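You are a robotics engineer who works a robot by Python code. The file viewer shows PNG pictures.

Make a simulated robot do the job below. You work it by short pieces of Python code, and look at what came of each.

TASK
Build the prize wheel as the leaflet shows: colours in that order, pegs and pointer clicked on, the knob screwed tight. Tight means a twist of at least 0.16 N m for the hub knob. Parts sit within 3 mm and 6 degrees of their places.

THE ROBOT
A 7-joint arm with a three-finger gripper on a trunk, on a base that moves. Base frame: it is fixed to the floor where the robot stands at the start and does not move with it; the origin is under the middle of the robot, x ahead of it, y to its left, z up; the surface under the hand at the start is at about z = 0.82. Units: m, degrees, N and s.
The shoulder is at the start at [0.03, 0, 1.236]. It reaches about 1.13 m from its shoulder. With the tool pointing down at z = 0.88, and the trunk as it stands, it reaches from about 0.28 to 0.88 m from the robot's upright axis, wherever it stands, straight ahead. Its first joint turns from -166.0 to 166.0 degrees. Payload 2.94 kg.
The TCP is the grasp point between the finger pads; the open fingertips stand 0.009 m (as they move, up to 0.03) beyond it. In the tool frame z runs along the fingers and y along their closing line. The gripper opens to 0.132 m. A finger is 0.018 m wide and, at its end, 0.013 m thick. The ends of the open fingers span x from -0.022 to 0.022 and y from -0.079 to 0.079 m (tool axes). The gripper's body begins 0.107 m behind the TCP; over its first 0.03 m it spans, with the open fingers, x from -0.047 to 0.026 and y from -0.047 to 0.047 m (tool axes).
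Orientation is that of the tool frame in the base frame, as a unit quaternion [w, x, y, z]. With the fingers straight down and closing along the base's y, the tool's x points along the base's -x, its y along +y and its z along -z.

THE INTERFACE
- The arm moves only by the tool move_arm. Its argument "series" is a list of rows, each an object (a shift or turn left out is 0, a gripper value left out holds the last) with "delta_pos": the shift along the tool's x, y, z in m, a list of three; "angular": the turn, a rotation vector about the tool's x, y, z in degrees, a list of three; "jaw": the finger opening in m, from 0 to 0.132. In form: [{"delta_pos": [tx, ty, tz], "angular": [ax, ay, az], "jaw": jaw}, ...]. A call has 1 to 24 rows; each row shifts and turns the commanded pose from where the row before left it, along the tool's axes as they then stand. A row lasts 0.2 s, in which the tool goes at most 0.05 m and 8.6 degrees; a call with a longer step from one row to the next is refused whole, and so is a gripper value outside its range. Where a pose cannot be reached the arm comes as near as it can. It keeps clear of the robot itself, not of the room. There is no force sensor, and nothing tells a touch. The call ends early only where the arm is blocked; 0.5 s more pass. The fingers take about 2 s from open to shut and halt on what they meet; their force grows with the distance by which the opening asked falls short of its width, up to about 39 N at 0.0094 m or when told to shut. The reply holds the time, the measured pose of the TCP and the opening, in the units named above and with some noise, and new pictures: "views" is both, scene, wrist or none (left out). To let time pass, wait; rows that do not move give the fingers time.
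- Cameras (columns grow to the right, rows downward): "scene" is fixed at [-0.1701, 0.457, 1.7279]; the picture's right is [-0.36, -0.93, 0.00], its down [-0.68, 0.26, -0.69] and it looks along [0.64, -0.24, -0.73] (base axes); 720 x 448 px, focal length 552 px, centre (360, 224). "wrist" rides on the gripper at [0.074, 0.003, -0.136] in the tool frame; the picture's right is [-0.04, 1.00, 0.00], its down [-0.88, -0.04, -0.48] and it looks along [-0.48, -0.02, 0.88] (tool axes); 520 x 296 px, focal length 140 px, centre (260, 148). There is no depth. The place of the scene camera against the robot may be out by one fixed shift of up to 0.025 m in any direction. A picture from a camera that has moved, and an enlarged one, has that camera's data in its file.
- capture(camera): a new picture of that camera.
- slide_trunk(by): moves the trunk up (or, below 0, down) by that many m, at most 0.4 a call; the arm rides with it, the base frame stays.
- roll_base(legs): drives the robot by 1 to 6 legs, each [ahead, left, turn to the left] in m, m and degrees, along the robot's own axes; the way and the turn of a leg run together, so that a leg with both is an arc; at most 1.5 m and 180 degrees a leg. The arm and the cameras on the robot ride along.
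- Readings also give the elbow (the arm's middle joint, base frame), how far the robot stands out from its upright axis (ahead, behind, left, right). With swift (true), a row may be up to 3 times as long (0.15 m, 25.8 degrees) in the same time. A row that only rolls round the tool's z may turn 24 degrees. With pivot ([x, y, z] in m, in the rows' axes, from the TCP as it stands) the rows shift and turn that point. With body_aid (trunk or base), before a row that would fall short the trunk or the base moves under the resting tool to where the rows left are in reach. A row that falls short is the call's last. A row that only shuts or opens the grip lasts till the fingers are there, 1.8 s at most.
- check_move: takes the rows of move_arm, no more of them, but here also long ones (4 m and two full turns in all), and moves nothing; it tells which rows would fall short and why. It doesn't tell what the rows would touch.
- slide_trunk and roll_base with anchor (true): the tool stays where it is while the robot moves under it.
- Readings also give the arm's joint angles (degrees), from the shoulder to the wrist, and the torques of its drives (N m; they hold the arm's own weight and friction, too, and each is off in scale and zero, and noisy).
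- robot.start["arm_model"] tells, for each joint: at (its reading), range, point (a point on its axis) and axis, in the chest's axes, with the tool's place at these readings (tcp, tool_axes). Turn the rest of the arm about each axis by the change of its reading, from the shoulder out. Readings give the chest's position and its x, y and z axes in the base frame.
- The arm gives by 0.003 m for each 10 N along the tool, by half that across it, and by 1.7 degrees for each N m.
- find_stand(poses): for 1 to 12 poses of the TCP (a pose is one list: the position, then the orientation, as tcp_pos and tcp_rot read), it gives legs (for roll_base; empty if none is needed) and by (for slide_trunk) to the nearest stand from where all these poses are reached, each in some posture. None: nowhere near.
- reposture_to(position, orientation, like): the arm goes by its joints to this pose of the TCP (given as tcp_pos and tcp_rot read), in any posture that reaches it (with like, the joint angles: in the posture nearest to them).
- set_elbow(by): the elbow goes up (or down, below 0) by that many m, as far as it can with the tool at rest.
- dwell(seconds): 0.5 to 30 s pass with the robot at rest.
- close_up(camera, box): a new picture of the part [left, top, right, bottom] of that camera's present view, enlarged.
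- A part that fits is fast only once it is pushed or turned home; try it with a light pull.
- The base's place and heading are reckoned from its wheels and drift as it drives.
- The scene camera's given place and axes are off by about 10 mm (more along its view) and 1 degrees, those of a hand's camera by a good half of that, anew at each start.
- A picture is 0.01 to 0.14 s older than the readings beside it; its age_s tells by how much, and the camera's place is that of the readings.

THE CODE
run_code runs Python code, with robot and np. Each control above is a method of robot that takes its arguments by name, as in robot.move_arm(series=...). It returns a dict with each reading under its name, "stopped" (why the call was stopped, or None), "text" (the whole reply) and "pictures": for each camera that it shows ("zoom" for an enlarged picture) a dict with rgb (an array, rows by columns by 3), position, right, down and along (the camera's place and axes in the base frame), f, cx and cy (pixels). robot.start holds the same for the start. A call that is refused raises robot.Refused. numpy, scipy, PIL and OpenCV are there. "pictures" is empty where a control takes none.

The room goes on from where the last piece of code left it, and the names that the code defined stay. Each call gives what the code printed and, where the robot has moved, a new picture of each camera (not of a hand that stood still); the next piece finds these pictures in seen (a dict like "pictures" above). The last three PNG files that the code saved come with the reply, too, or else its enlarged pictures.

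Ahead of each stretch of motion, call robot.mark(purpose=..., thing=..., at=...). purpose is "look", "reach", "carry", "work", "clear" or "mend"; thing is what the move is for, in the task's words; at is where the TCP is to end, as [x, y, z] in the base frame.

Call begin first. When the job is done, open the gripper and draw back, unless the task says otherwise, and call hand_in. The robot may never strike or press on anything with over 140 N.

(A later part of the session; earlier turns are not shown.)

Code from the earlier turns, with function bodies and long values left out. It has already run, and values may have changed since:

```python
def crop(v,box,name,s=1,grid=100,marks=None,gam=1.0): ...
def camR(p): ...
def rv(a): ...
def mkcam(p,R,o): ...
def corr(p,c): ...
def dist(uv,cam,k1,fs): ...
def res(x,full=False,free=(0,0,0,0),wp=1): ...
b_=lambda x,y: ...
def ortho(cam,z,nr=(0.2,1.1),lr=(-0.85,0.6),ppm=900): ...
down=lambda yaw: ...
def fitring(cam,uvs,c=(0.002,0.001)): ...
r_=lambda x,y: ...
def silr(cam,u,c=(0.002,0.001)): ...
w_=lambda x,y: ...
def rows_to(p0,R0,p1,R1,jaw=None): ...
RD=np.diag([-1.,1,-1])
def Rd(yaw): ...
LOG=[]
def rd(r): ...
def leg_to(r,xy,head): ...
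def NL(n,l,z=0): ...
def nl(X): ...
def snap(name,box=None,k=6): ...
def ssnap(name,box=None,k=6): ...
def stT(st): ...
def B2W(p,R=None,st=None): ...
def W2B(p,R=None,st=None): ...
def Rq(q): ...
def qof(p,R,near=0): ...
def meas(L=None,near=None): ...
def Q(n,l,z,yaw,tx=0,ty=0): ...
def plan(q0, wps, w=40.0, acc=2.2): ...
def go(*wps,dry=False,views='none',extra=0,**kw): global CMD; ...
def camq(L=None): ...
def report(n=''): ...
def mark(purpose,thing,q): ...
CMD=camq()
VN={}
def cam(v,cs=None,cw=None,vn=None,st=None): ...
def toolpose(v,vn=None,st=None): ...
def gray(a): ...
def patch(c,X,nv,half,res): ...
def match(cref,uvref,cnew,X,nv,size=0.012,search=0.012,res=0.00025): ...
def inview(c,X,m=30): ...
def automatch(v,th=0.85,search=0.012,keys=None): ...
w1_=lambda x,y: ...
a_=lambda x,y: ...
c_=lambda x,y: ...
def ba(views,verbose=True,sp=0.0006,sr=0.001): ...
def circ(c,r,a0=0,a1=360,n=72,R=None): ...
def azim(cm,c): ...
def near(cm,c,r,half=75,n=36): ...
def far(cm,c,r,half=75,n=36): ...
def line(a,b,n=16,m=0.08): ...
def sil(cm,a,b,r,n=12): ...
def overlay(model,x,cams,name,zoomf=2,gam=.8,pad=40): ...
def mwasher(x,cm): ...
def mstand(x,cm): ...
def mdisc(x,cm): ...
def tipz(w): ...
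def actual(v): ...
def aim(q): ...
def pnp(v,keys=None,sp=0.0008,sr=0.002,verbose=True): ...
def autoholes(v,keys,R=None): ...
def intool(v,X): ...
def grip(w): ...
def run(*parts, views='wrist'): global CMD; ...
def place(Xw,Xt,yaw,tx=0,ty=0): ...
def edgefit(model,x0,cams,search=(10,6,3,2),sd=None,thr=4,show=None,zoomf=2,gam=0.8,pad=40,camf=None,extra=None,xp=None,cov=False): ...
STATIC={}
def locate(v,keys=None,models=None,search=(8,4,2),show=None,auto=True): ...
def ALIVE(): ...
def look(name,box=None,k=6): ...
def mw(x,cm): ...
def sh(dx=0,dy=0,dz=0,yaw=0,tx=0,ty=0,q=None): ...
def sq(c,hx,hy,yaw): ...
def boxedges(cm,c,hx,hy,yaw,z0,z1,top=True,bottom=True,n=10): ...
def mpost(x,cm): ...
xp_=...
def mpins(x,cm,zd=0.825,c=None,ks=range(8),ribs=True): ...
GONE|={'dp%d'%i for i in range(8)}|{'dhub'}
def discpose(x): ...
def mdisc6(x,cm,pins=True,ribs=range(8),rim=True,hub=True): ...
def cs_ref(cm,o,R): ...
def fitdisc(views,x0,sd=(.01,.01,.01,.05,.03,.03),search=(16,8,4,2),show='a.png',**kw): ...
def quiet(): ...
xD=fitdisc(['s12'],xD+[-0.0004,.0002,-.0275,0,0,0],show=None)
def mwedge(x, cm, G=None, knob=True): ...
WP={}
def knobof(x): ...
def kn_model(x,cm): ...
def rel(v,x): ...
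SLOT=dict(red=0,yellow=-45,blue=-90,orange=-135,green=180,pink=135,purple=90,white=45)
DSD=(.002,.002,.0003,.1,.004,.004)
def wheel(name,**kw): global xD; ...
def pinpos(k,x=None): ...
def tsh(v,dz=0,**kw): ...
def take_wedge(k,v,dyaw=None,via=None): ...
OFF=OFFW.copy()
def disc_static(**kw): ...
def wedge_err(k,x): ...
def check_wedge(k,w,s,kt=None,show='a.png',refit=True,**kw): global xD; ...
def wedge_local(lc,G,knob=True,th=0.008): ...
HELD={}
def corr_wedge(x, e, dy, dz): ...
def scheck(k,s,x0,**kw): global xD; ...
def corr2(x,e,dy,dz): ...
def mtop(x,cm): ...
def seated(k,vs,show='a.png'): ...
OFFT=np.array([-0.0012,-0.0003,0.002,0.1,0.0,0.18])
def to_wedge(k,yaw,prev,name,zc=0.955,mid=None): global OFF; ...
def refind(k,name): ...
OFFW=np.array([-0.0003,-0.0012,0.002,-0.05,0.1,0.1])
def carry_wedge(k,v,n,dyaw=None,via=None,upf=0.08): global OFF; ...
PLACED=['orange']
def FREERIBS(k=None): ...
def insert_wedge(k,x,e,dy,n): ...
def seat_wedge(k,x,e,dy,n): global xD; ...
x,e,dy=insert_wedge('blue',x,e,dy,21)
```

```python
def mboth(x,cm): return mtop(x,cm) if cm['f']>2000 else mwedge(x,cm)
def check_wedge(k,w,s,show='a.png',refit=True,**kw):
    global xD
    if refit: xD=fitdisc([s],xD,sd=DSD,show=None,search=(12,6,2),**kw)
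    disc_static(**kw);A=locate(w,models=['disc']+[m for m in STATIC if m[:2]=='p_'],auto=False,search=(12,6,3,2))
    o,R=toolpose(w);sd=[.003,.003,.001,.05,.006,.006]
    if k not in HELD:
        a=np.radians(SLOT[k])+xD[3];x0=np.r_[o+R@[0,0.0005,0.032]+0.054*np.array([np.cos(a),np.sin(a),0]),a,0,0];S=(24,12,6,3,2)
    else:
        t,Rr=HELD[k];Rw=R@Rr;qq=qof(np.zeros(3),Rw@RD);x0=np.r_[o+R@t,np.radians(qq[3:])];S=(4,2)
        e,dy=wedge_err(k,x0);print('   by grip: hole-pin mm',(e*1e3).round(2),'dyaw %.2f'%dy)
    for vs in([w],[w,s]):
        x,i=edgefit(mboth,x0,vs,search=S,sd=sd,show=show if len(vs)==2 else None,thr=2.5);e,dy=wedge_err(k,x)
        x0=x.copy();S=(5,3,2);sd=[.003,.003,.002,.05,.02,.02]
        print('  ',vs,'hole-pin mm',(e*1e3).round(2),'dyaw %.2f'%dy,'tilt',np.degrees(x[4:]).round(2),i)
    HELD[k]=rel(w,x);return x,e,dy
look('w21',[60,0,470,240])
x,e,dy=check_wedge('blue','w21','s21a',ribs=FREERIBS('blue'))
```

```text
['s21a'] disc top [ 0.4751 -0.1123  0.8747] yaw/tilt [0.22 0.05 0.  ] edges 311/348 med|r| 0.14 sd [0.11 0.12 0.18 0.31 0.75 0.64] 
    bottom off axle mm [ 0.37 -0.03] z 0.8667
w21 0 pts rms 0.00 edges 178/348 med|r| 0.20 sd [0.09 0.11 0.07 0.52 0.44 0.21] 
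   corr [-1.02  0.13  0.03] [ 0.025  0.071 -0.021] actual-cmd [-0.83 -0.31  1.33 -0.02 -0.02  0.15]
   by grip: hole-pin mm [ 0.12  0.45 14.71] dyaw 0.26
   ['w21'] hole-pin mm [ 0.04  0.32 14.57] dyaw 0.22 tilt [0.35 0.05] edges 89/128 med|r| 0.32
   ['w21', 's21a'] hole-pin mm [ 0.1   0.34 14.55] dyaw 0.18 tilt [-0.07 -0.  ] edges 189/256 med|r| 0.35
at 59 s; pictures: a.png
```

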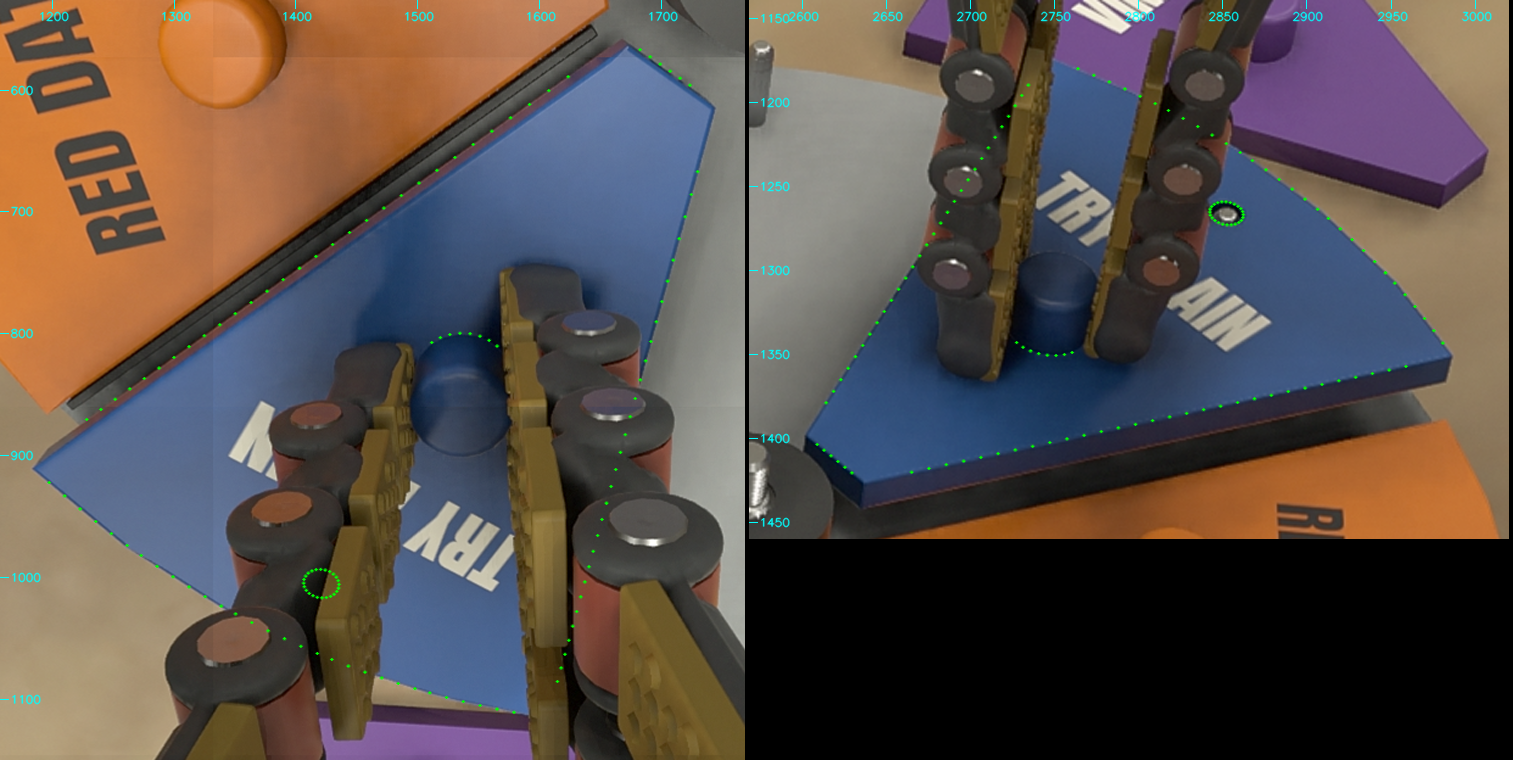

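```python
def insert_wedge(k,x,e,dy,n):
    q=corr2(x,e,dy,-(e[2]*1e3-15.5))
    mark('carry',k+' wedge',q)
    run([dict(q=sh(0,0,(e[2]*1e3-15.5)-1.5,q=q),v=0.02,b=0.001),dict(q=q,v=0.025)])
    ssnap('s%da'%n,[335,175,520,320]);look('w%da'%n,[60,0,470,240])
    x,e,dy=check_wedge(k,'w%da'%n,'s%da'%n,ribs=FREERIBS(k))
    if np.hypot(*e[:2])>0.0012 or e[2]>0.0185 or np.abs(np.degrees(x[4:])).max()>1.5 or abs(dy)>1.5: print('NOT going on');return x,e,dy
    return seat_wedge(k,x,e,dy,n)
x,e,dy=seat_wedge('blue',x,e,dy,21)
```

```text
t 60.6 rows 4 cmd [  0.4762  -0.2005   0.9135 -54.406   -0.1     -0.1   ] 
  meas-cmd [ 0.98 -1.61  1.55  0.01 -0.06  0.07] cam-cmd [ 0.85 -1.6   1.35  0.13 -0.07  0.09] w 0.0165 
  j [-16.3, 5.8, 44.3, 113.6, -0.2, 16.1, 70.9] tq [-0.02, -17.22, -14.63, -4.27, -0.27, 0.03, 0.11] trunk [-0.3, 0.24]
['s21b'] disc top [ 0.4751 -0.1124  0.8747] yaw/tilt [0.66 0.14 0.01] edges 320/348 med|r| 0.15 sd [0.11 0.12 0.18 0.29 0.72 0.64] 
    bottom off axle mm [ 0.37 -0.13] z 0.8667
   blue seated? hole-pin mm [0.06 0.16 1.07] dyaw -0.26 tilt [ 0.04 -0.16] edges 105/128 med|r| 0.34
at 61 s; pictures: scene, wrist, b.png
```

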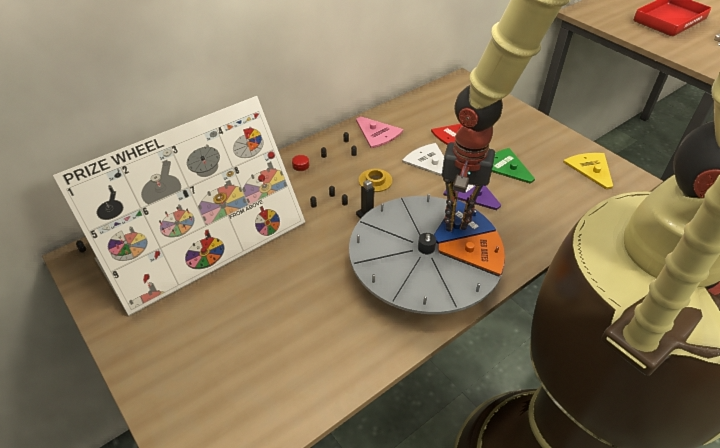

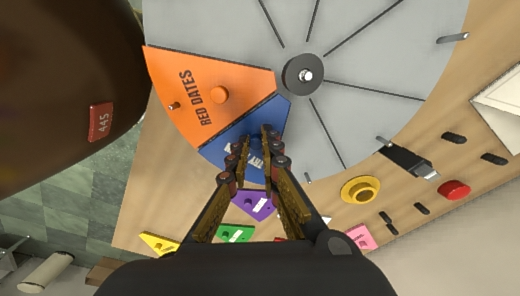

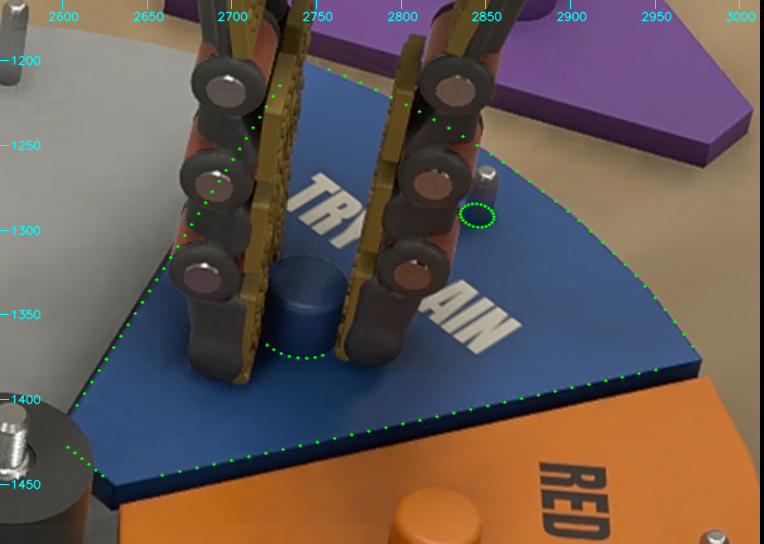

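```python
PLACED.append('blue')
A=to_wedge('yellow',-5,'blue wedge','w22',mid=0.93)
wheel('s22',ribs=FREERIBS());x=seated('orange',['s22'],show=None);x=seated('blue',['s22'],show=None)
```

```text
t 61.6 rows 1 cmd [  0.4762  -0.2005   0.9135 -54.406   -0.1     -0.1   ] 
  meas-cmd [-0.22 -1.76  2.85  0.01 -0.06  0.07] cam-cmd [-0.72 -1.41  2.68  0.15 -0.03  0.11] w 0.0324 
  j [-16.4, 5.8, 44.2, 113.6, -0.2, 16.2, 71.0] tq [0.05, -16.97, -14.64, -5.59, 0.13, -0.08, 0.05] trunk [-0.3, 0.24]
t 66.4 rows 18 cmd [ 0.4353 -0.6657  0.858  -5.1     0.     -0.18  ] 
  meas-cmd [-0.47 -0.39  1.8  -0.25  0.05  0.4 ] cam-cmd [-0.26 -0.97  2.43 -0.27  0.17  0.29] w 0.0324 
  j [48.0, 21.5, 42.2, 96.9, -0.1, 19.4, -42.4] tq [-0.33, -24.58, -17.04, -5.83, -0.01, 0.06, 0.04] trunk [-0.3, 0.24]
w22 0 pts rms 0.00 edges 88/128 med|r| 0.31 sd [0.2  0.22 0.2  1.11 1.14 0.83] 
   corr [-1.29  0.81  0.72] [0.003 0.02  0.098] actual-cmd [-1.58 -0.03  3.13 -0.17  0.17  0.31]
knob base in tool [-0.0005 -0.0003  0.0362]
['s22'] disc top [ 0.475  -0.1124  0.8747] yaw/tilt [ 0.76  0.09 -0.01] edges 320/348 med|r| 0.14 sd [0.11 0.12 0.18 0.29 0.72 0.64] 
    bottom off axle mm [ 0.33 -0.13] z 0.8667
   orange seated? hole-pin mm [ 0.43  0.55 -0.17] dyaw 0.15 tilt [-0.32 -0.5 ] edges 124/128 med|r| 0.26
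   blue seated? hole-pin mm [-0.02  0.24  0.28] dyaw -0.44 tilt [ 0.13 -0.31] edges 122/128 med|r| 0.22
at 66 s; pictures: scene, wrist, a.png
```

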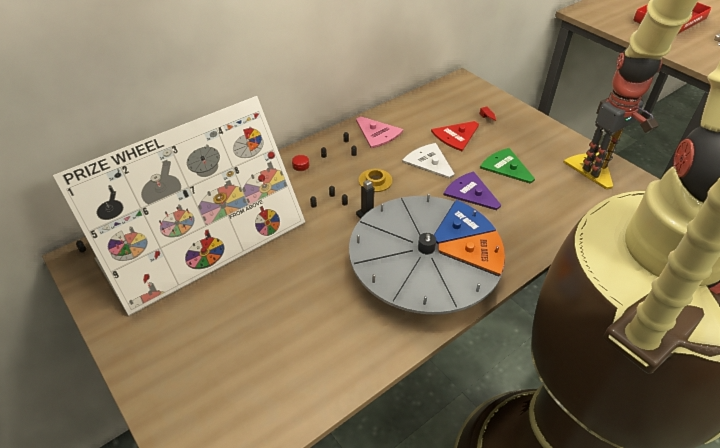

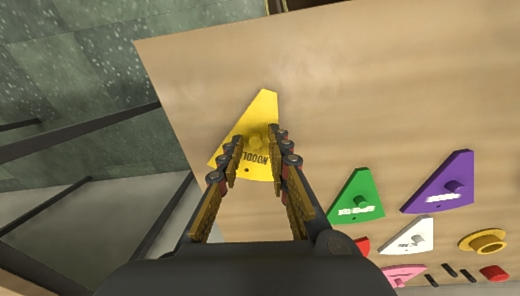

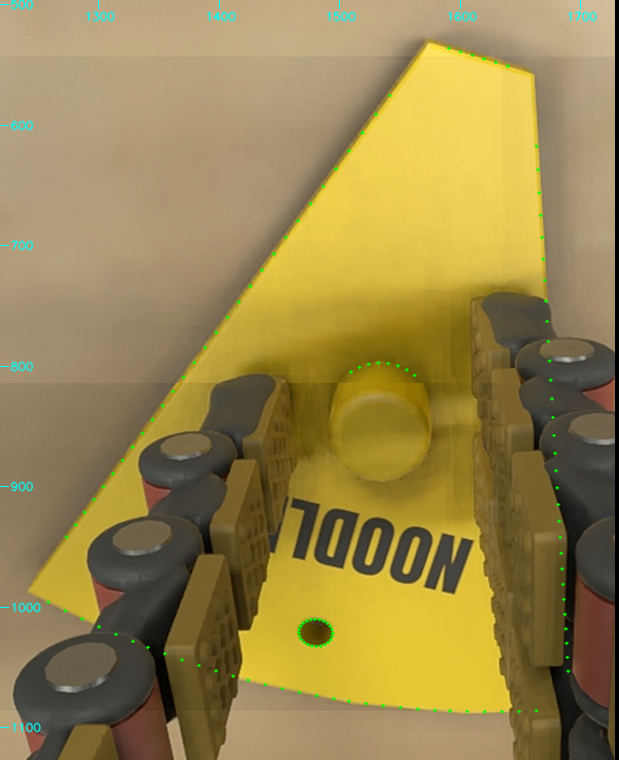

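```python
OFFW=np.array([-0.0005,-0.0008,0.0018,-0.05,0.1,0.1])
x,e,dy=carry_wedge('yellow','w22',23,upf=0.2)
```

```text
t 67.6 rows 2 cmd [ 0.4357 -0.6665  0.8538 -5.1     0.     -0.18  ] 
  meas-cmd [ 0.61 -1.76  3.17 -0.38  0.05  0.4 ] cam-cmd [-0.28 -0.48  3.19 -0.2   0.13  0.39] w 0.017 
  j [48.0, 22.0, 42.2, 96.4, -0.2, 19.3, -42.2] tq [-0.14, -23.17, -15.6, -4.99, -0.21, 0.13, 0.0] trunk [-0.3, 0.24]
t 72.3 rows 18 cmd [  0.5385  -0.1736   0.9392 -25.9021  -0.1     -0.1   ] 
  meas-cmd [-0.22 -0.27  0.1  -0.   -0.05  0.04] cam-cmd [-0.24 -1.46  0.86  0.15 -0.07 -0.04] w 0.017 
  j [-17.5, 9.5, 40.3, 105.8, -0.4, 24.1, 43.9] tq [0.25, -21.07, -16.69, -7.04, 0.03, 0.05, -0.02] trunk [-0.3, 0.24]
['s23'] disc top [ 0.475  -0.1125  0.8748] yaw/tilt [ 0.76  0.06 -0.  ] edges 286/328 med|r| 0.15 sd [0.11 0.12 0.18 0.34 0.92 0.66] 
    bottom off axle mm [ 0.32 -0.15] z 0.8668
w23 0 pts rms 0.00 edges 161/328 med|r| 0.25 sd [0.15 0.12 0.16 0.65 0.81 0.18] 
   corr [-0.1   1.32 -0.14] [ 0.048  0.038 -0.077] actual-cmd [-0.47 -0.12  0.65  0.08 -0.02 -0.  ]
   ['w23'] hole-pin mm [ 0.69  0.6  24.41] dyaw 0.50 tilt [-0.21  0.17] edges 94/128 med|r| 0.35
   ['w23', 's23'] hole-pin mm [ 0.77  0.42 24.17] dyaw 0.47 tilt [-0.62 -0.21] edges 193/256 med|r| 0.51
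at 72 s; pictures: scene, wrist, a.png
```

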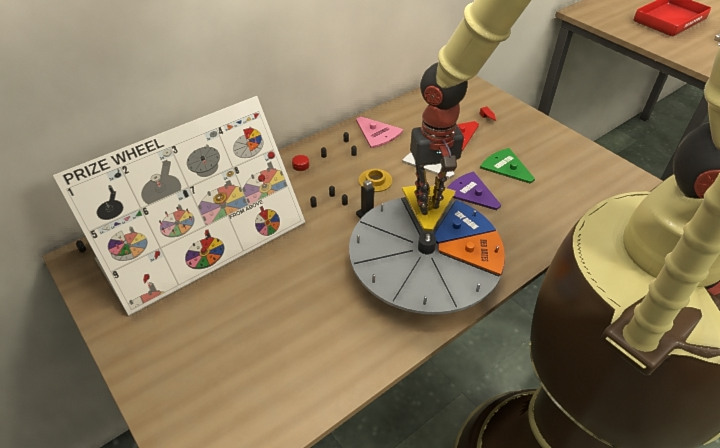

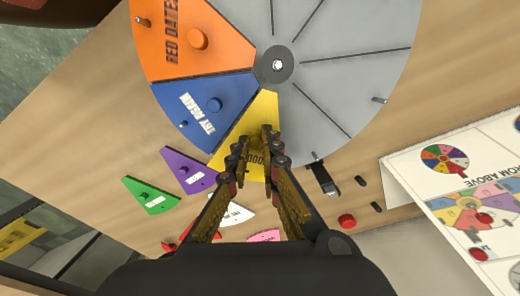

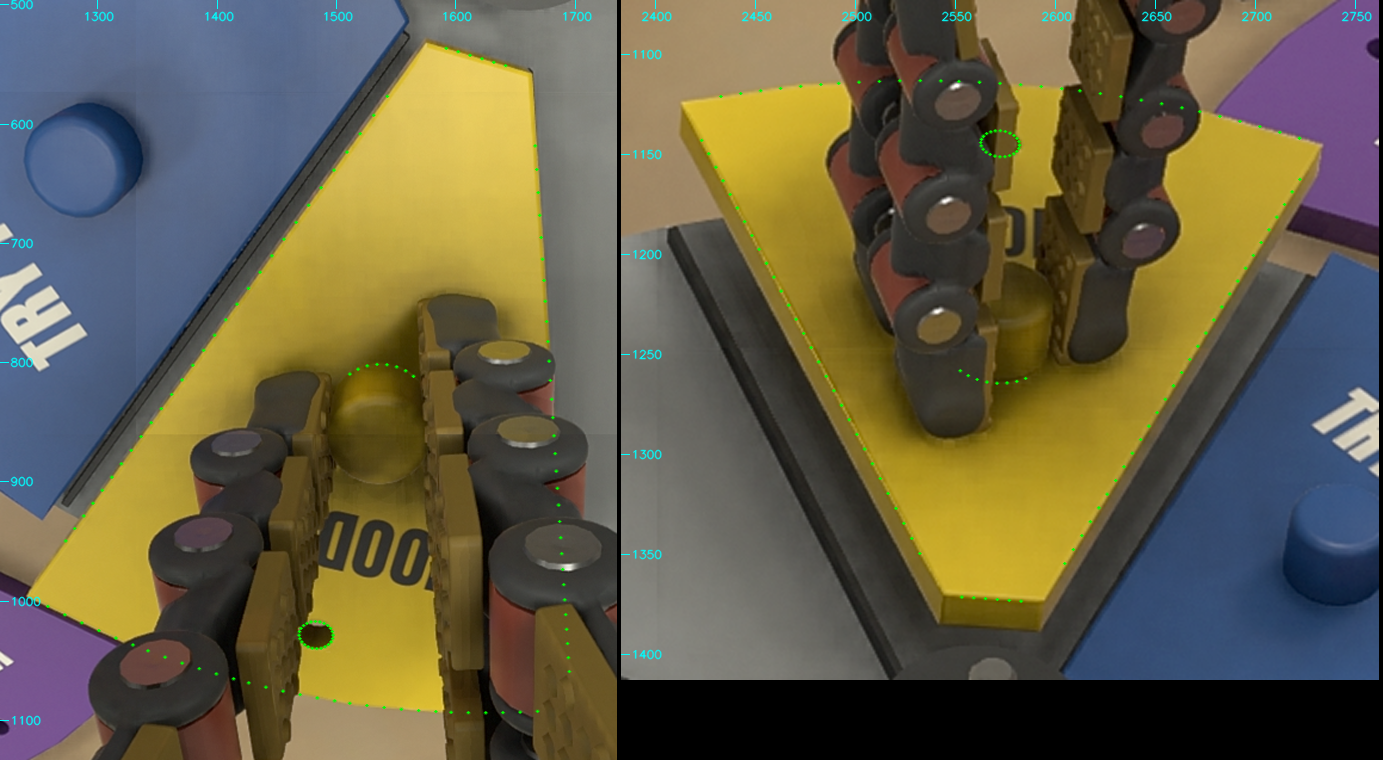

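```python
def mpostfix(cm):
    return sum([[line(a,b,8)] for a,b in zip(sq([*xp_[:2],xp_[4]],xp_[3],xp_[3],0),np.roll(sq([*xp_[:2],xp_[4]],xp_[3],xp_[3],0),1,0))],[])
VN0=VN['w23'].copy()
locate('w23',models=[m for m in STATIC if m[:2]=='w_'],auto=True,search=(6,3,2))
x2=fitdisc(['w23'],xD,sd=DSD,show='b.png',search=(6,3,2),ribs=FREERIBS('yellow'))
locate('w23',models=['disc']+[m for m in STATIC if m[:2]=='w_'],auto=True,search=(6,3,2))
```

```text
w23 4 pts rms 0.11 edges 438/640 med|r| 0.19 sd [0.13 0.15 0.1  0.22 0.35 0.25] 
   corr [-0.2   1.71 -0.22] [ 0.024  0.046 -0.08 ] actual-cmd [-0.6   0.21  0.58  0.07 -0.04  0.01]
['w23'] disc top [ 0.4749 -0.1122  0.8747] yaw/tilt [ 0.76  0.   -0.01] edges 160/328 med|r| 0.23 sd [0.04 0.04 0.17 0.18 0.75 1.  ] 
    bottom off axle mm [0.18 0.14] z 0.8667
w23 4 pts rms 0.31 edges 601/968 med|r| 0.26 sd [0.05 0.05 0.05 0.14 0.22 0.1 ] 
   corr [-0.06  1.3  -0.18] [ 0.061  0.052 -0.073] actual-cmd [-0.47 -0.1   0.58  0.08 -0.01  0.01]
at 72 s; pictures: b.png
```

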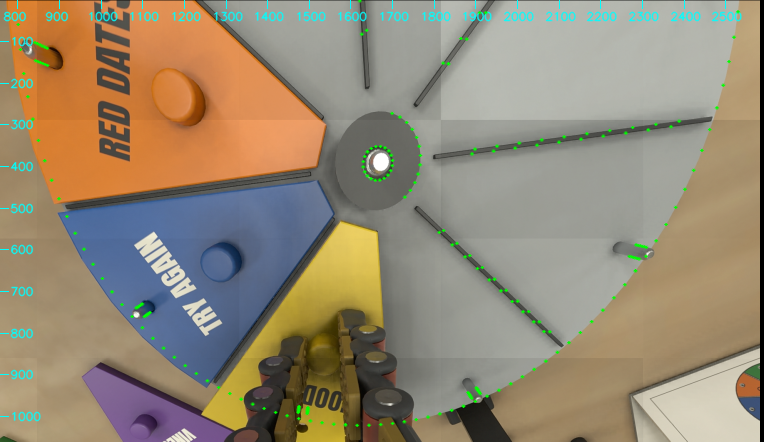

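```python
e=np.array([0.0007,0.00055,0.0244]);dy=0.5
x,e,dy=insert_wedge('yellow',x,e,dy,24)
```

```text
t 73.3 rows 3 cmd [  0.5381  -0.1738   0.9303 -26.4021  -0.1     -0.1   ] 
  meas-cmd [-0.76 -0.29  0.4  -0.07 -0.11  0.19] cam-cmd [-0.27  0.7   0.41  0.12 -0.12  0.04] w 0.017 
  j [-17.6, 10.4, 40.8, 105.3, -0.5, 23.2, 44.7] tq [-0.4, -21.17, -16.34, -6.42, 0.0, -0.1, 0.09] trunk [-0.3, 0.24]
['s24a'] disc top [ 0.475  -0.1124  0.8748] yaw/tilt [0.77 0.05 0.01] edges 278/328 med|r| 0.15 sd [0.11 0.13 0.18 0.34 0.98 0.66] 
    bottom off axle mm [ 0.31 -0.12] z 0.8668
w24a 0 pts rms 0.00 edges 166/328 med|r| 0.23 sd [0.12 0.1  0.1  0.53 0.64 0.17] 
   corr [ 0.01 -0.55 -0.07] [ 0.042  0.026 -0.065] actual-cmd [-0.35  0.18  0.28  0.05 -0.08  0.06]
   by grip: hole-pin mm [ 0.11  0.05 14.89] dyaw -0.06
   ['w24a'] hole-pin mm [ 0.01  0.19 15.09] dyaw -0.17 tilt [-0.81 -0.12] edges 100/128 med|r| 0.41
   ['w24a', 's24a'] hole-pin mm [-0.08  0.26 15.24] dyaw -0.13 tilt [-0.66 -0.02] edges 191/256 med|r| 0.44
t 74.3 rows 4 cmd [  0.5381  -0.1741   0.9145 -26.2693  -0.1     -0.1   ] 
  meas-cmd [ 0.63  0.78  0.14 -0.09 -0.11  0.19] cam-cmd [ 0.48  0.9   0.09  0.08 -0.02  0.13] w 0.017 
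  j [-17.5, 12.0, 41.7, 104.5, -0.4, 21.6, 44.4] tq [0.32, -21.62, -16.37, -6.26, -0.14, -0.09, 0.13] trunk [-0.3, 0.24]
['s24b'] disc top [ 0.4748 -0.1123  0.8747] yaw/tilt [0.88 0.11 0.04] edges 283/328 med|r| 0.16 sd [0.11 0.13 0.18 0.32 1.07 0.66] 
    bottom off axle mm [0.12 0.04] z 0.8667
   yellow seated? hole-pin mm [-0.37 -0.05 -0.16] dyaw -0.04 tilt [-0.64 -0.03] edges 103/128 med|r| 0.35
at 74 s; pictures: scene, wrist, a.png, b.png
```

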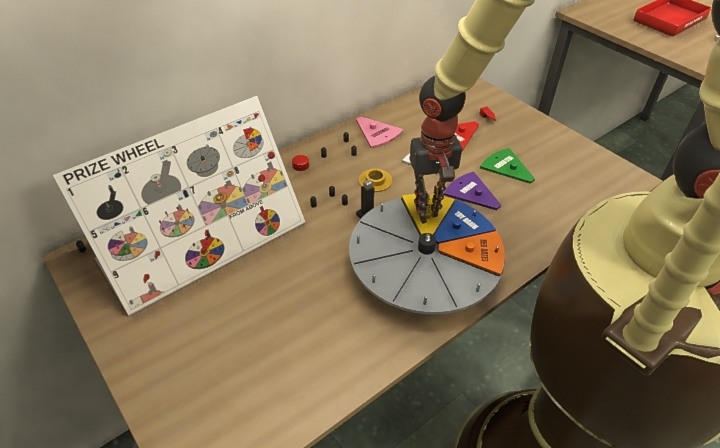

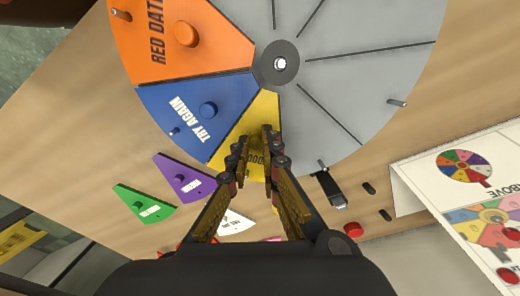

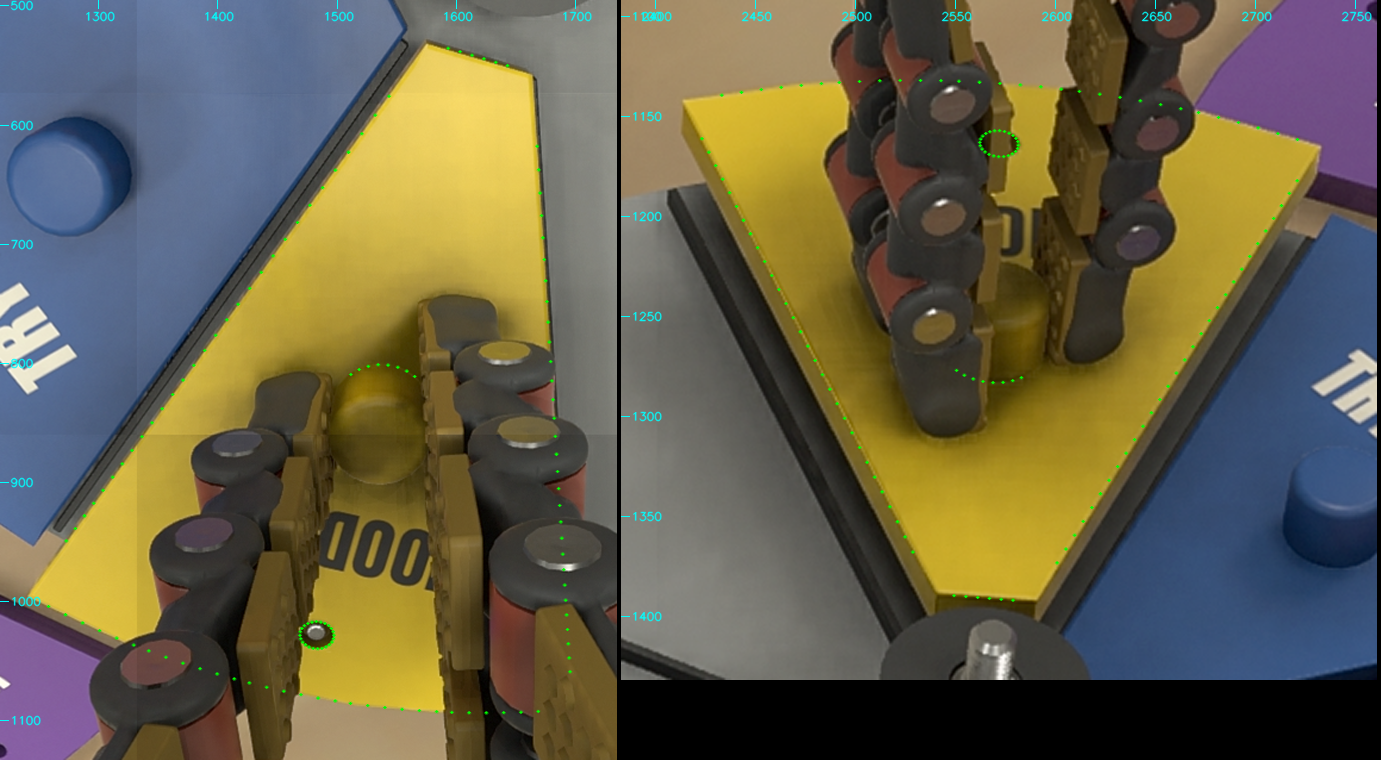

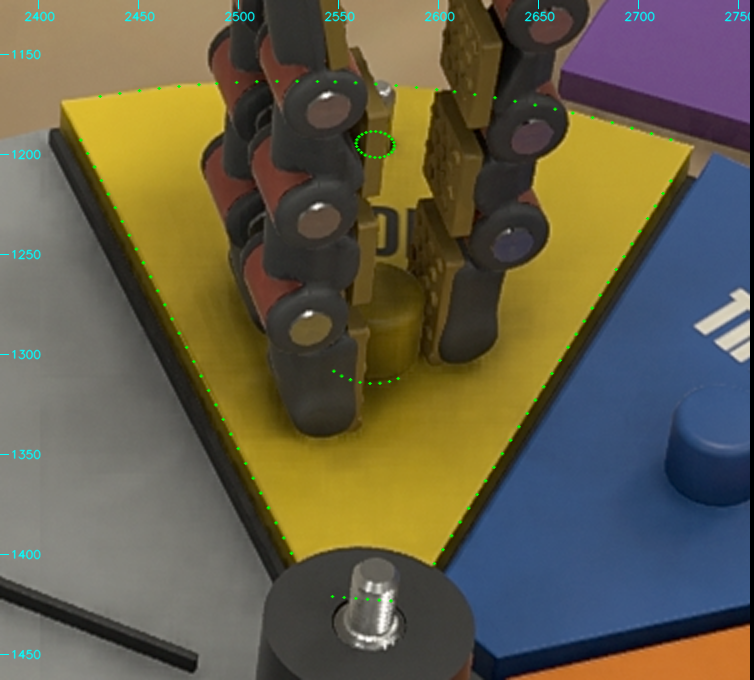

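```python
PLACED.append('yellow')
A=to_wedge('red',35,'yellow wedge','w25',mid=0.935)
wheel('s25',ribs=FREERIBS());x=seated('yellow',['s25'],show=None)
```

```text
t 75.3 rows 1 cmd [  0.5381  -0.1741   0.9145 -26.2693  -0.1     -0.1   ] 
  meas-cmd [ 0.49  1.34  0.54 -0.09 -0.11  0.19] cam-cmd [ 0.22  1.51  0.37  0.08 -0.02  0.14] w 0.0327 
  j [-17.6, 12.0, 41.7, 104.5, -0.4, 21.7, 44.5] tq [-0.04, -19.98, -15.75, -6.57, 0.15, 0.13, -0.02] trunk [-0.3, 0.24]
t 80.0 rows 17 cmd [ 0.7654 -0.5188  0.858  34.9     0.     -0.18  ] 
  meas-cmd [-0.02 -1.1  -0.3  -0.36  0.13  0.08] cam-cmd [ 0.87  0.11  0.75 -0.27  0.11  0.12] w 0.0327 
  j [18.0, 45.6, 26.2, 68.6, 0.2, 39.1, -52.7] tq [-0.1, -34.43, -20.1, -9.47, 0.0, 0.08, 0.11] trunk [-0.3, 0.24]
w25 0 pts rms 0.00 edges 90/128 med|r| 0.15 sd [0.21 0.22 0.16 1.11 1.1  0.75] 
   corr [-0.94 -0.61 -0.26] [-0.007  0.017  0.02 ] actual-cmd [-0.12 -0.5   0.47 -0.25  0.1   0.13]
knob base in tool [0.0008 0.0007 0.0337]
['s25'] disc top [ 0.4744 -0.1124  0.8748] yaw/tilt [3.57 0.1  0.01] edges 284/328 med|r| 0.14 sd [0.11 0.13 0.18 0.31 1.03 0.68] 
    bottom off axle mm [-0.3  -0.08] z 0.8668
   yellow seated? hole-pin mm [-0.29  0.06 -0.65] dyaw -0.39 tilt [-0.25 -0.27] edges 115/128 med|r| 0.25
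at 80 s; pictures: scene, wrist, a.png
```

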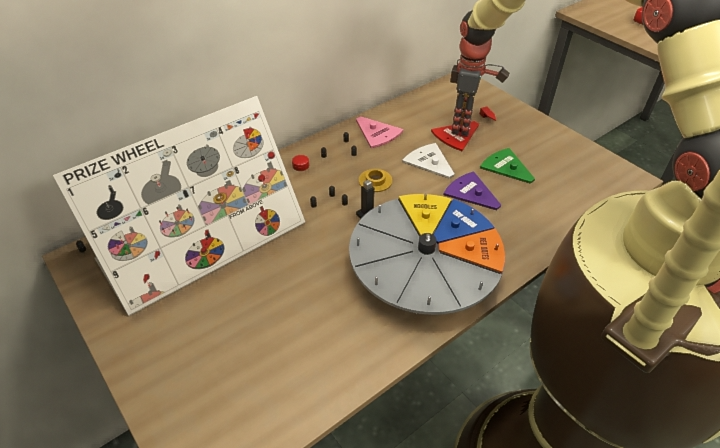

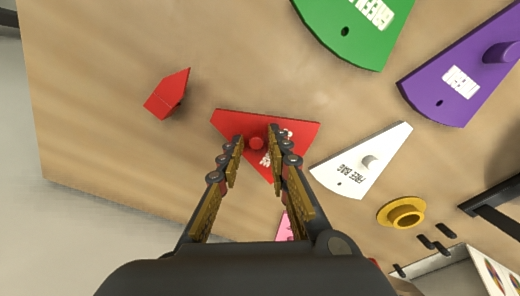

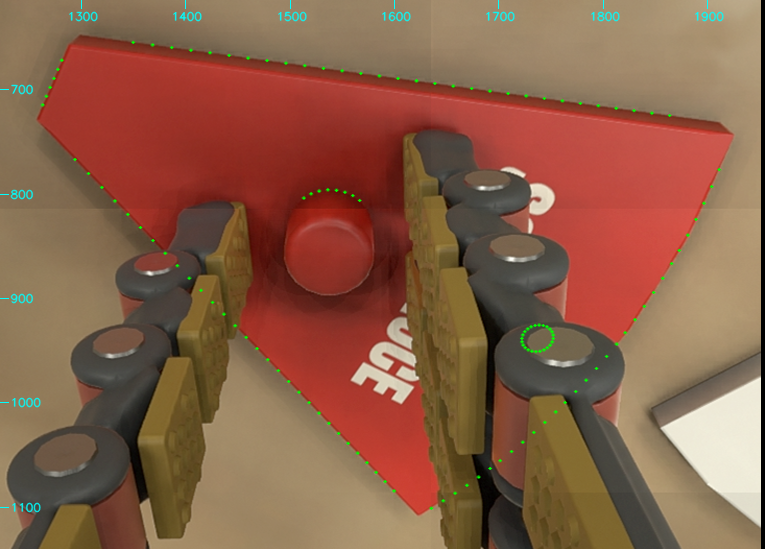

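```python
OFFW=np.array([-0.0004,-0.0002,0.0010,-0.05,0.05,0.05])
x,e,dy=carry_wedge('red','w25',26,upf=0.15)
```

```text
t 81.2 rows 2 cmd [ 0.7646 -0.5191  0.8563 34.9     0.     -0.18  ] 
  meas-cmd [ 0.47 -0.51  1.2  -0.36  0.24  0.1 ] cam-cmd [-0.04 -0.74  0.05 -0.18  0.17  0.24] w 0.0167 
  j [18.1, 45.5, 26.3, 68.7, 0.3, 39.1, -52.8] tq [0.43, -34.25, -20.66, -9.4, -0.11, -0.02, 0.06] trunk [-0.3, 0.24]
t 86.1 rows 18 cmd [  0.5624  -0.107    0.94   -53.3006  -0.05    -0.05  ] 
  meas-cmd [-1.19 -1.73  0.6   0.14 -0.    0.37] cam-cmd [-1.11 -2.9   1.47  0.1  -0.14  0.23] w 0.0167 
  j [-23.9, 14.9, 36.7, 100.6, -0.1, 27.8, 77.4] tq [0.77, -22.83, -17.45, -7.98, -0.13, -0.05, 0.09] trunk [-0.3, 0.24]
['s26'] disc top [ 0.4744 -0.1125  0.8749] yaw/tilt [ 3.57 -0.01 -0.01] edges 228/308 med|r| 0.16 sd [0.12 0.14 0.19 0.34 1.42 1.05] 
    bottom off axle mm [-0.26 -0.16] z 0.8669
w26 0 pts rms 0.00 edges 152/308 med|r| 0.19 sd [0.11 0.16 0.08 0.76 0.51 0.19] 
   corr [-0.98  1.52  0.07] [-0.046  0.036  0.004] actual-cmd [-2.18 -1.48  1.56  0.11 -0.19  0.27]
   ['w26'] hole-pin mm [-1.82 -1.86 26.06] dyaw -0.11 tilt [-0.11 -0.04] edges 89/128 med|r| 0.17
   ['w26', 's26'] hole-pin mm [-1.53 -2.02 25.54] dyaw -0.24 tilt [-0.85  0.11] edges 200/256 med|r| 0.42
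at 86 s; pictures: scene, wrist, a.png
```

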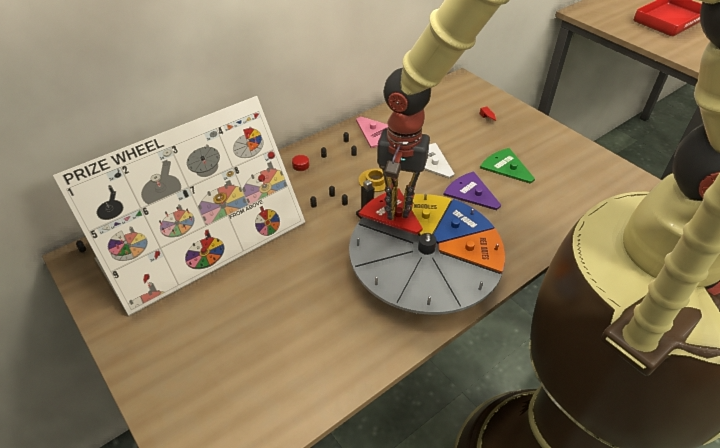

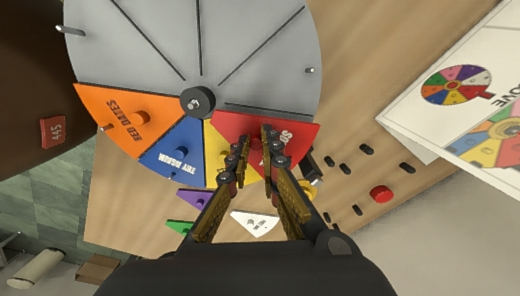

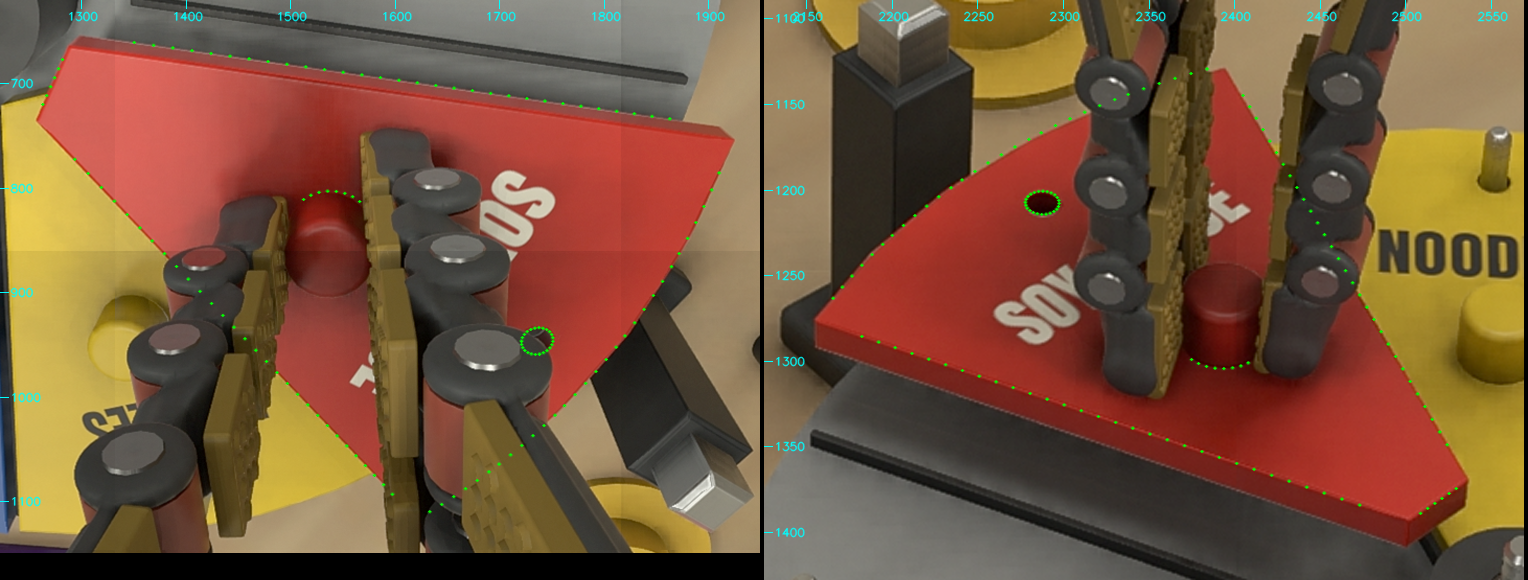

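```python
e=np.array([-0.0017,-0.0019,0.0259]);dy=-0.13
x,e,dy=insert_wedge('red',x,e,dy,27)
```

```text
t 87.0 rows 3 cmd [  0.5641  -0.1052   0.9296 -53.1706  -0.05    -0.05  ] 
  meas-cmd [-1.23 -1.2   2.5   0.01 -0.16  0.34] cam-cmd [ 0.16 -2.62  1.63 -0.02 -0.09  0.2 ] w 0.0167 
  j [-24.1, 16.3, 37.0, 99.6, -0.2, 27.2, 77.7] tq [1.35, -22.82, -17.44, -8.28, -0.27, -0.59, 0.01] trunk [-0.3, 0.24]
['s27a'] disc top [ 0.4756 -0.1137  0.8757] yaw/tilt [ 3.67 -0.81  0.65] edges 189/308 med|r| 0.78 sd [0.15 0.17 0.23 0.41 1.02 1.18] 
    bottom off axle mm [ 0.79 -1.5 ] z 0.8677
w27a 0 pts rms 0.00 edges 90/308 med|r| 0.57 sd [0.2  0.19 0.12 0.86 0.97 0.29] 
   corr [-0.21  0.97 -0.43] [-0.012  0.027 -0.076] actual-cmd [-0.19 -1.74  1.19 -0.09 -0.1   0.23]
   by grip: hole-pin mm [ 1.08  0.47 15.78] dyaw -0.42
   ['w27a'] hole-pin mm [ 0.98  0.52 16.04] dyaw -0.46 tilt [-0.5   0.24] edges 98/128 med|r| 0.26
   ['w27a', 's27a'] hole-pin mm [ 1.13  0.47 15.84] dyaw -0.46 tilt [-0.88  0.03] edges 189/256 med|r| 0.50
NOT going on
at 87 s; pictures: scene, wrist, a.png
```

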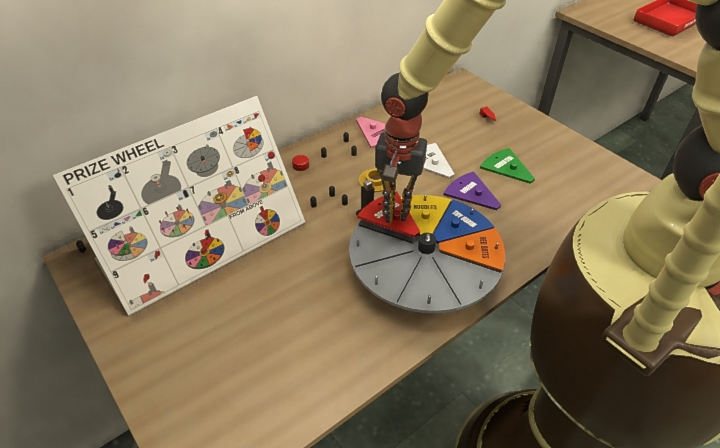

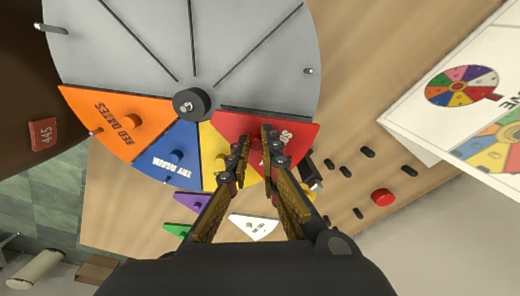

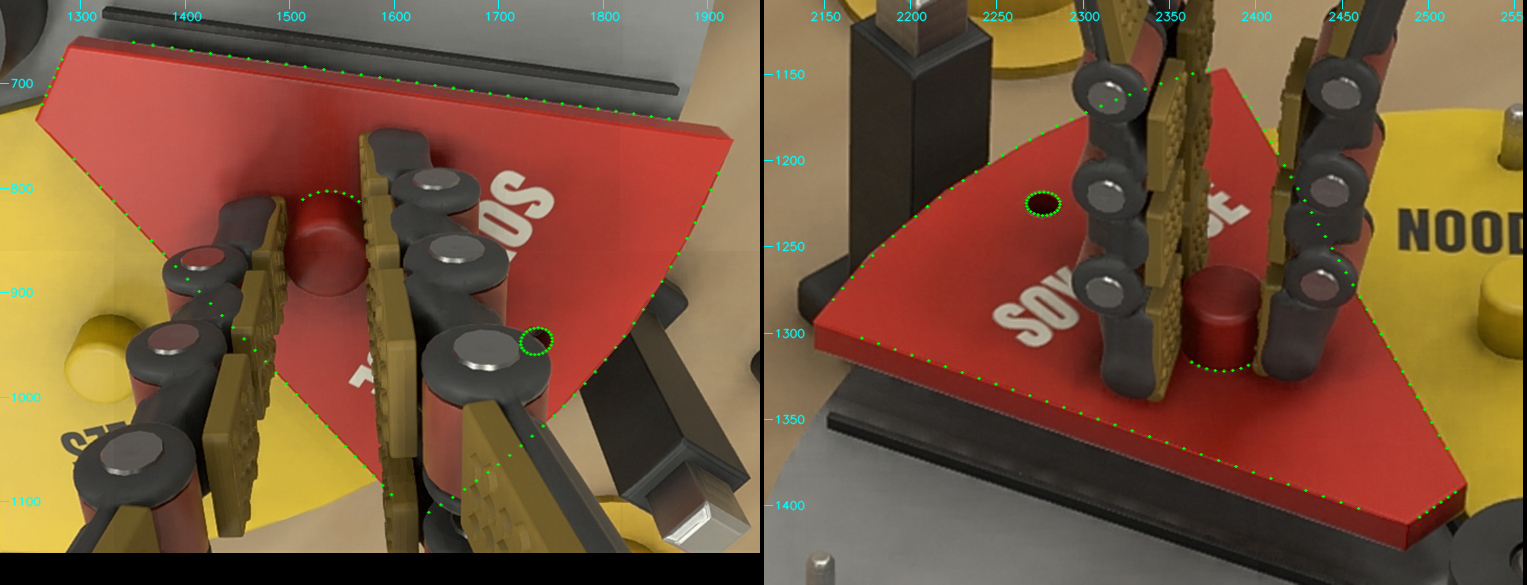

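```python
xT=fitdisc(['s27a'],xD,sd=(.003,.003,.002,.1,.05,.05),show='b.png',search=(20,12,6,3,2),ribs=FREERIBS('red'))
locate('w27a',models=[m for m in STATIC if m[:2]=='w_'],auto=True,search=(8,4,2))
xT=fitdisc(['s27a','w27a'],xT,sd=(.003,.003,.002,.1,.05,.05),show='b.png',search=(8,4,2),ribs=FREERIBS('red'))
o,R=toolpose('w27a');t,Rr=HELD['red'];Rw=R@Rr;qq=qof(np.zeros(3),Rw@RD);x0=np.r_[o+R@t,np.radians(qq[3:])]
x,i=edgefit(mwedge,x0,['w27a'],search=(5,3,2),sd=[.003,.003,.001,.05,.01,.01],thr=2.5);print(x[:3],np.degrees(x[3:]),i)
o_,R_=discpose(xT);ptop=o_+R_@[0.1419,0,0.022];print('pin top',ptop,'hole bottom',x[:3]-[0,0,0.008],(x[:3]-[0,0,0.008]-ptop)*1e3)
```

```text
['s27a'] disc top [ 0.4748 -0.1128  0.8773] yaw/tilt [ 3.68 -0.84  0.87] edges 197/308 med|r| 0.47 sd [0.16 0.19 0.28 0.37 1.03 1.13] 
    bottom off axle mm [-0.03 -0.6 ] z 0.8693
w27a 1 pts rms 0.17 edges 248/512 med|r| 0.26 sd [0.39 0.21 0.31 0.61 0.58 0.72] 
   corr [-1.32  2.36  0.94] [-0.033  0.062 -0.007] actual-cmd [-1.31 -0.35  2.57 -0.02 -0.12  0.27]
['s27a', 'w27a'] disc top [ 0.4745 -0.1125  0.8778] yaw/tilt [ 3.69 -1.    0.92] edges 269/616 med|r| 0.63 sd [0.03 0.04 0.08 0.24 0.71 0.84] 
    bottom off axle mm [-0.32 -0.33] z 0.8698
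[ 0.617  -0.1026  0.8994] [ 3.2862 -0.4851  0.3026] edges 98/128 med|r| 0.23
pin top [ 0.6164 -0.103   0.8973] hole bottom [ 0.617  -0.1026  0.8914] [ 0.5921  0.4228 -5.9617]
at 87 s; pictures: b.png
```

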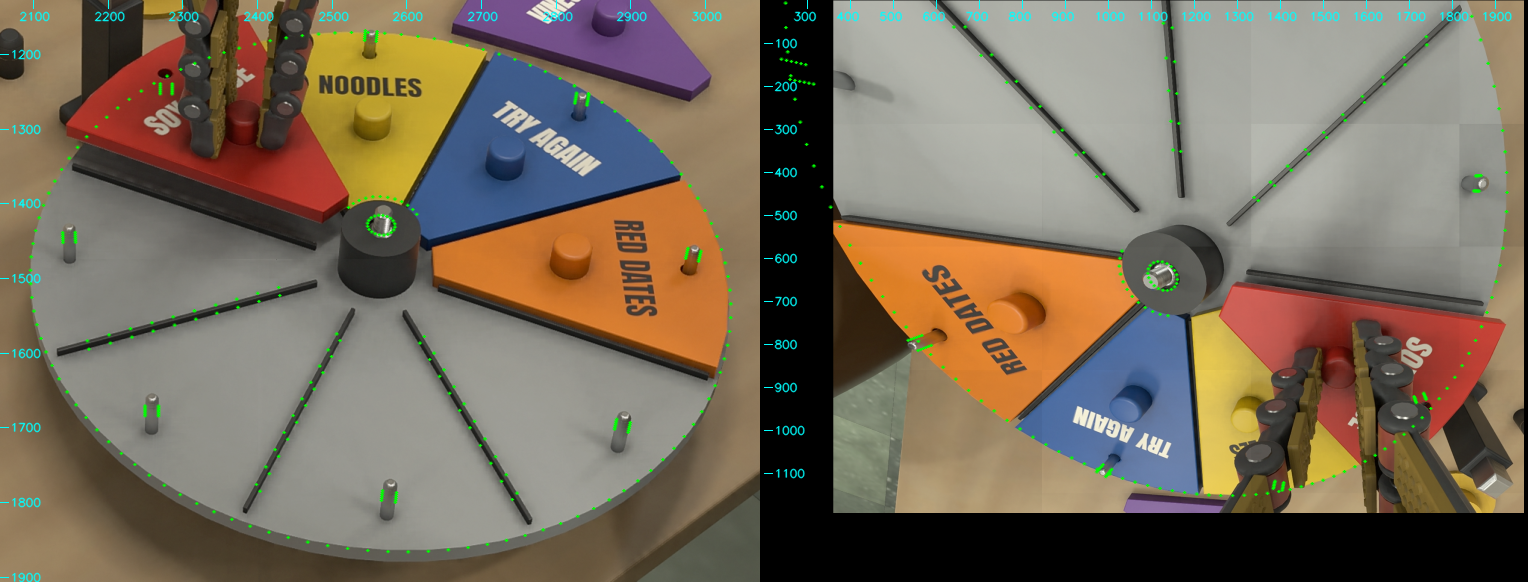

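```python
res_=[]
for ty in(1,2,3):
    x0=np.array([0.4747,-0.1124,0.875+0.027*np.radians(ty),np.radians(3.6),0,np.radians(ty)])
    x,i=edgefit(lambda x,cm:mdisc6(x,cm,ribs=FREERIBS('red')),x0,['s27a','w27a'],sd=(.001,.001,.002,.1,.03,.03),search=(8,4,2))
    print(ty,x[:3],np.degrees(x[3:]),i);res_.append((int(i.split()[1].split('/')[0]),x))
xT=max(res_,key=lambda a:a[0])[1]
overlay(lambda x,cm:mdisc6(x,cm,ribs=FREERIBS('red')),xT,['s27a','w27a'],'b.png')
crop('s27a',[2130,1080,2430,1380],'a.png',3,grid=50)
```

```text
1 [ 0.4743 -0.1122  0.8755] [3.6666 0.4184 1.6233] edges 370/616 med|r| 0.19
2 [ 0.4743 -0.1122  0.8755] [3.6665 0.4291 1.6288] edges 371/616 med|r| 0.19
3 [ 0.4743 -0.1122  0.8755] [3.6666 0.429  1.6264] edges 371/616 med|r| 0.19
at 87 s; pictures: b.png, a.png
```

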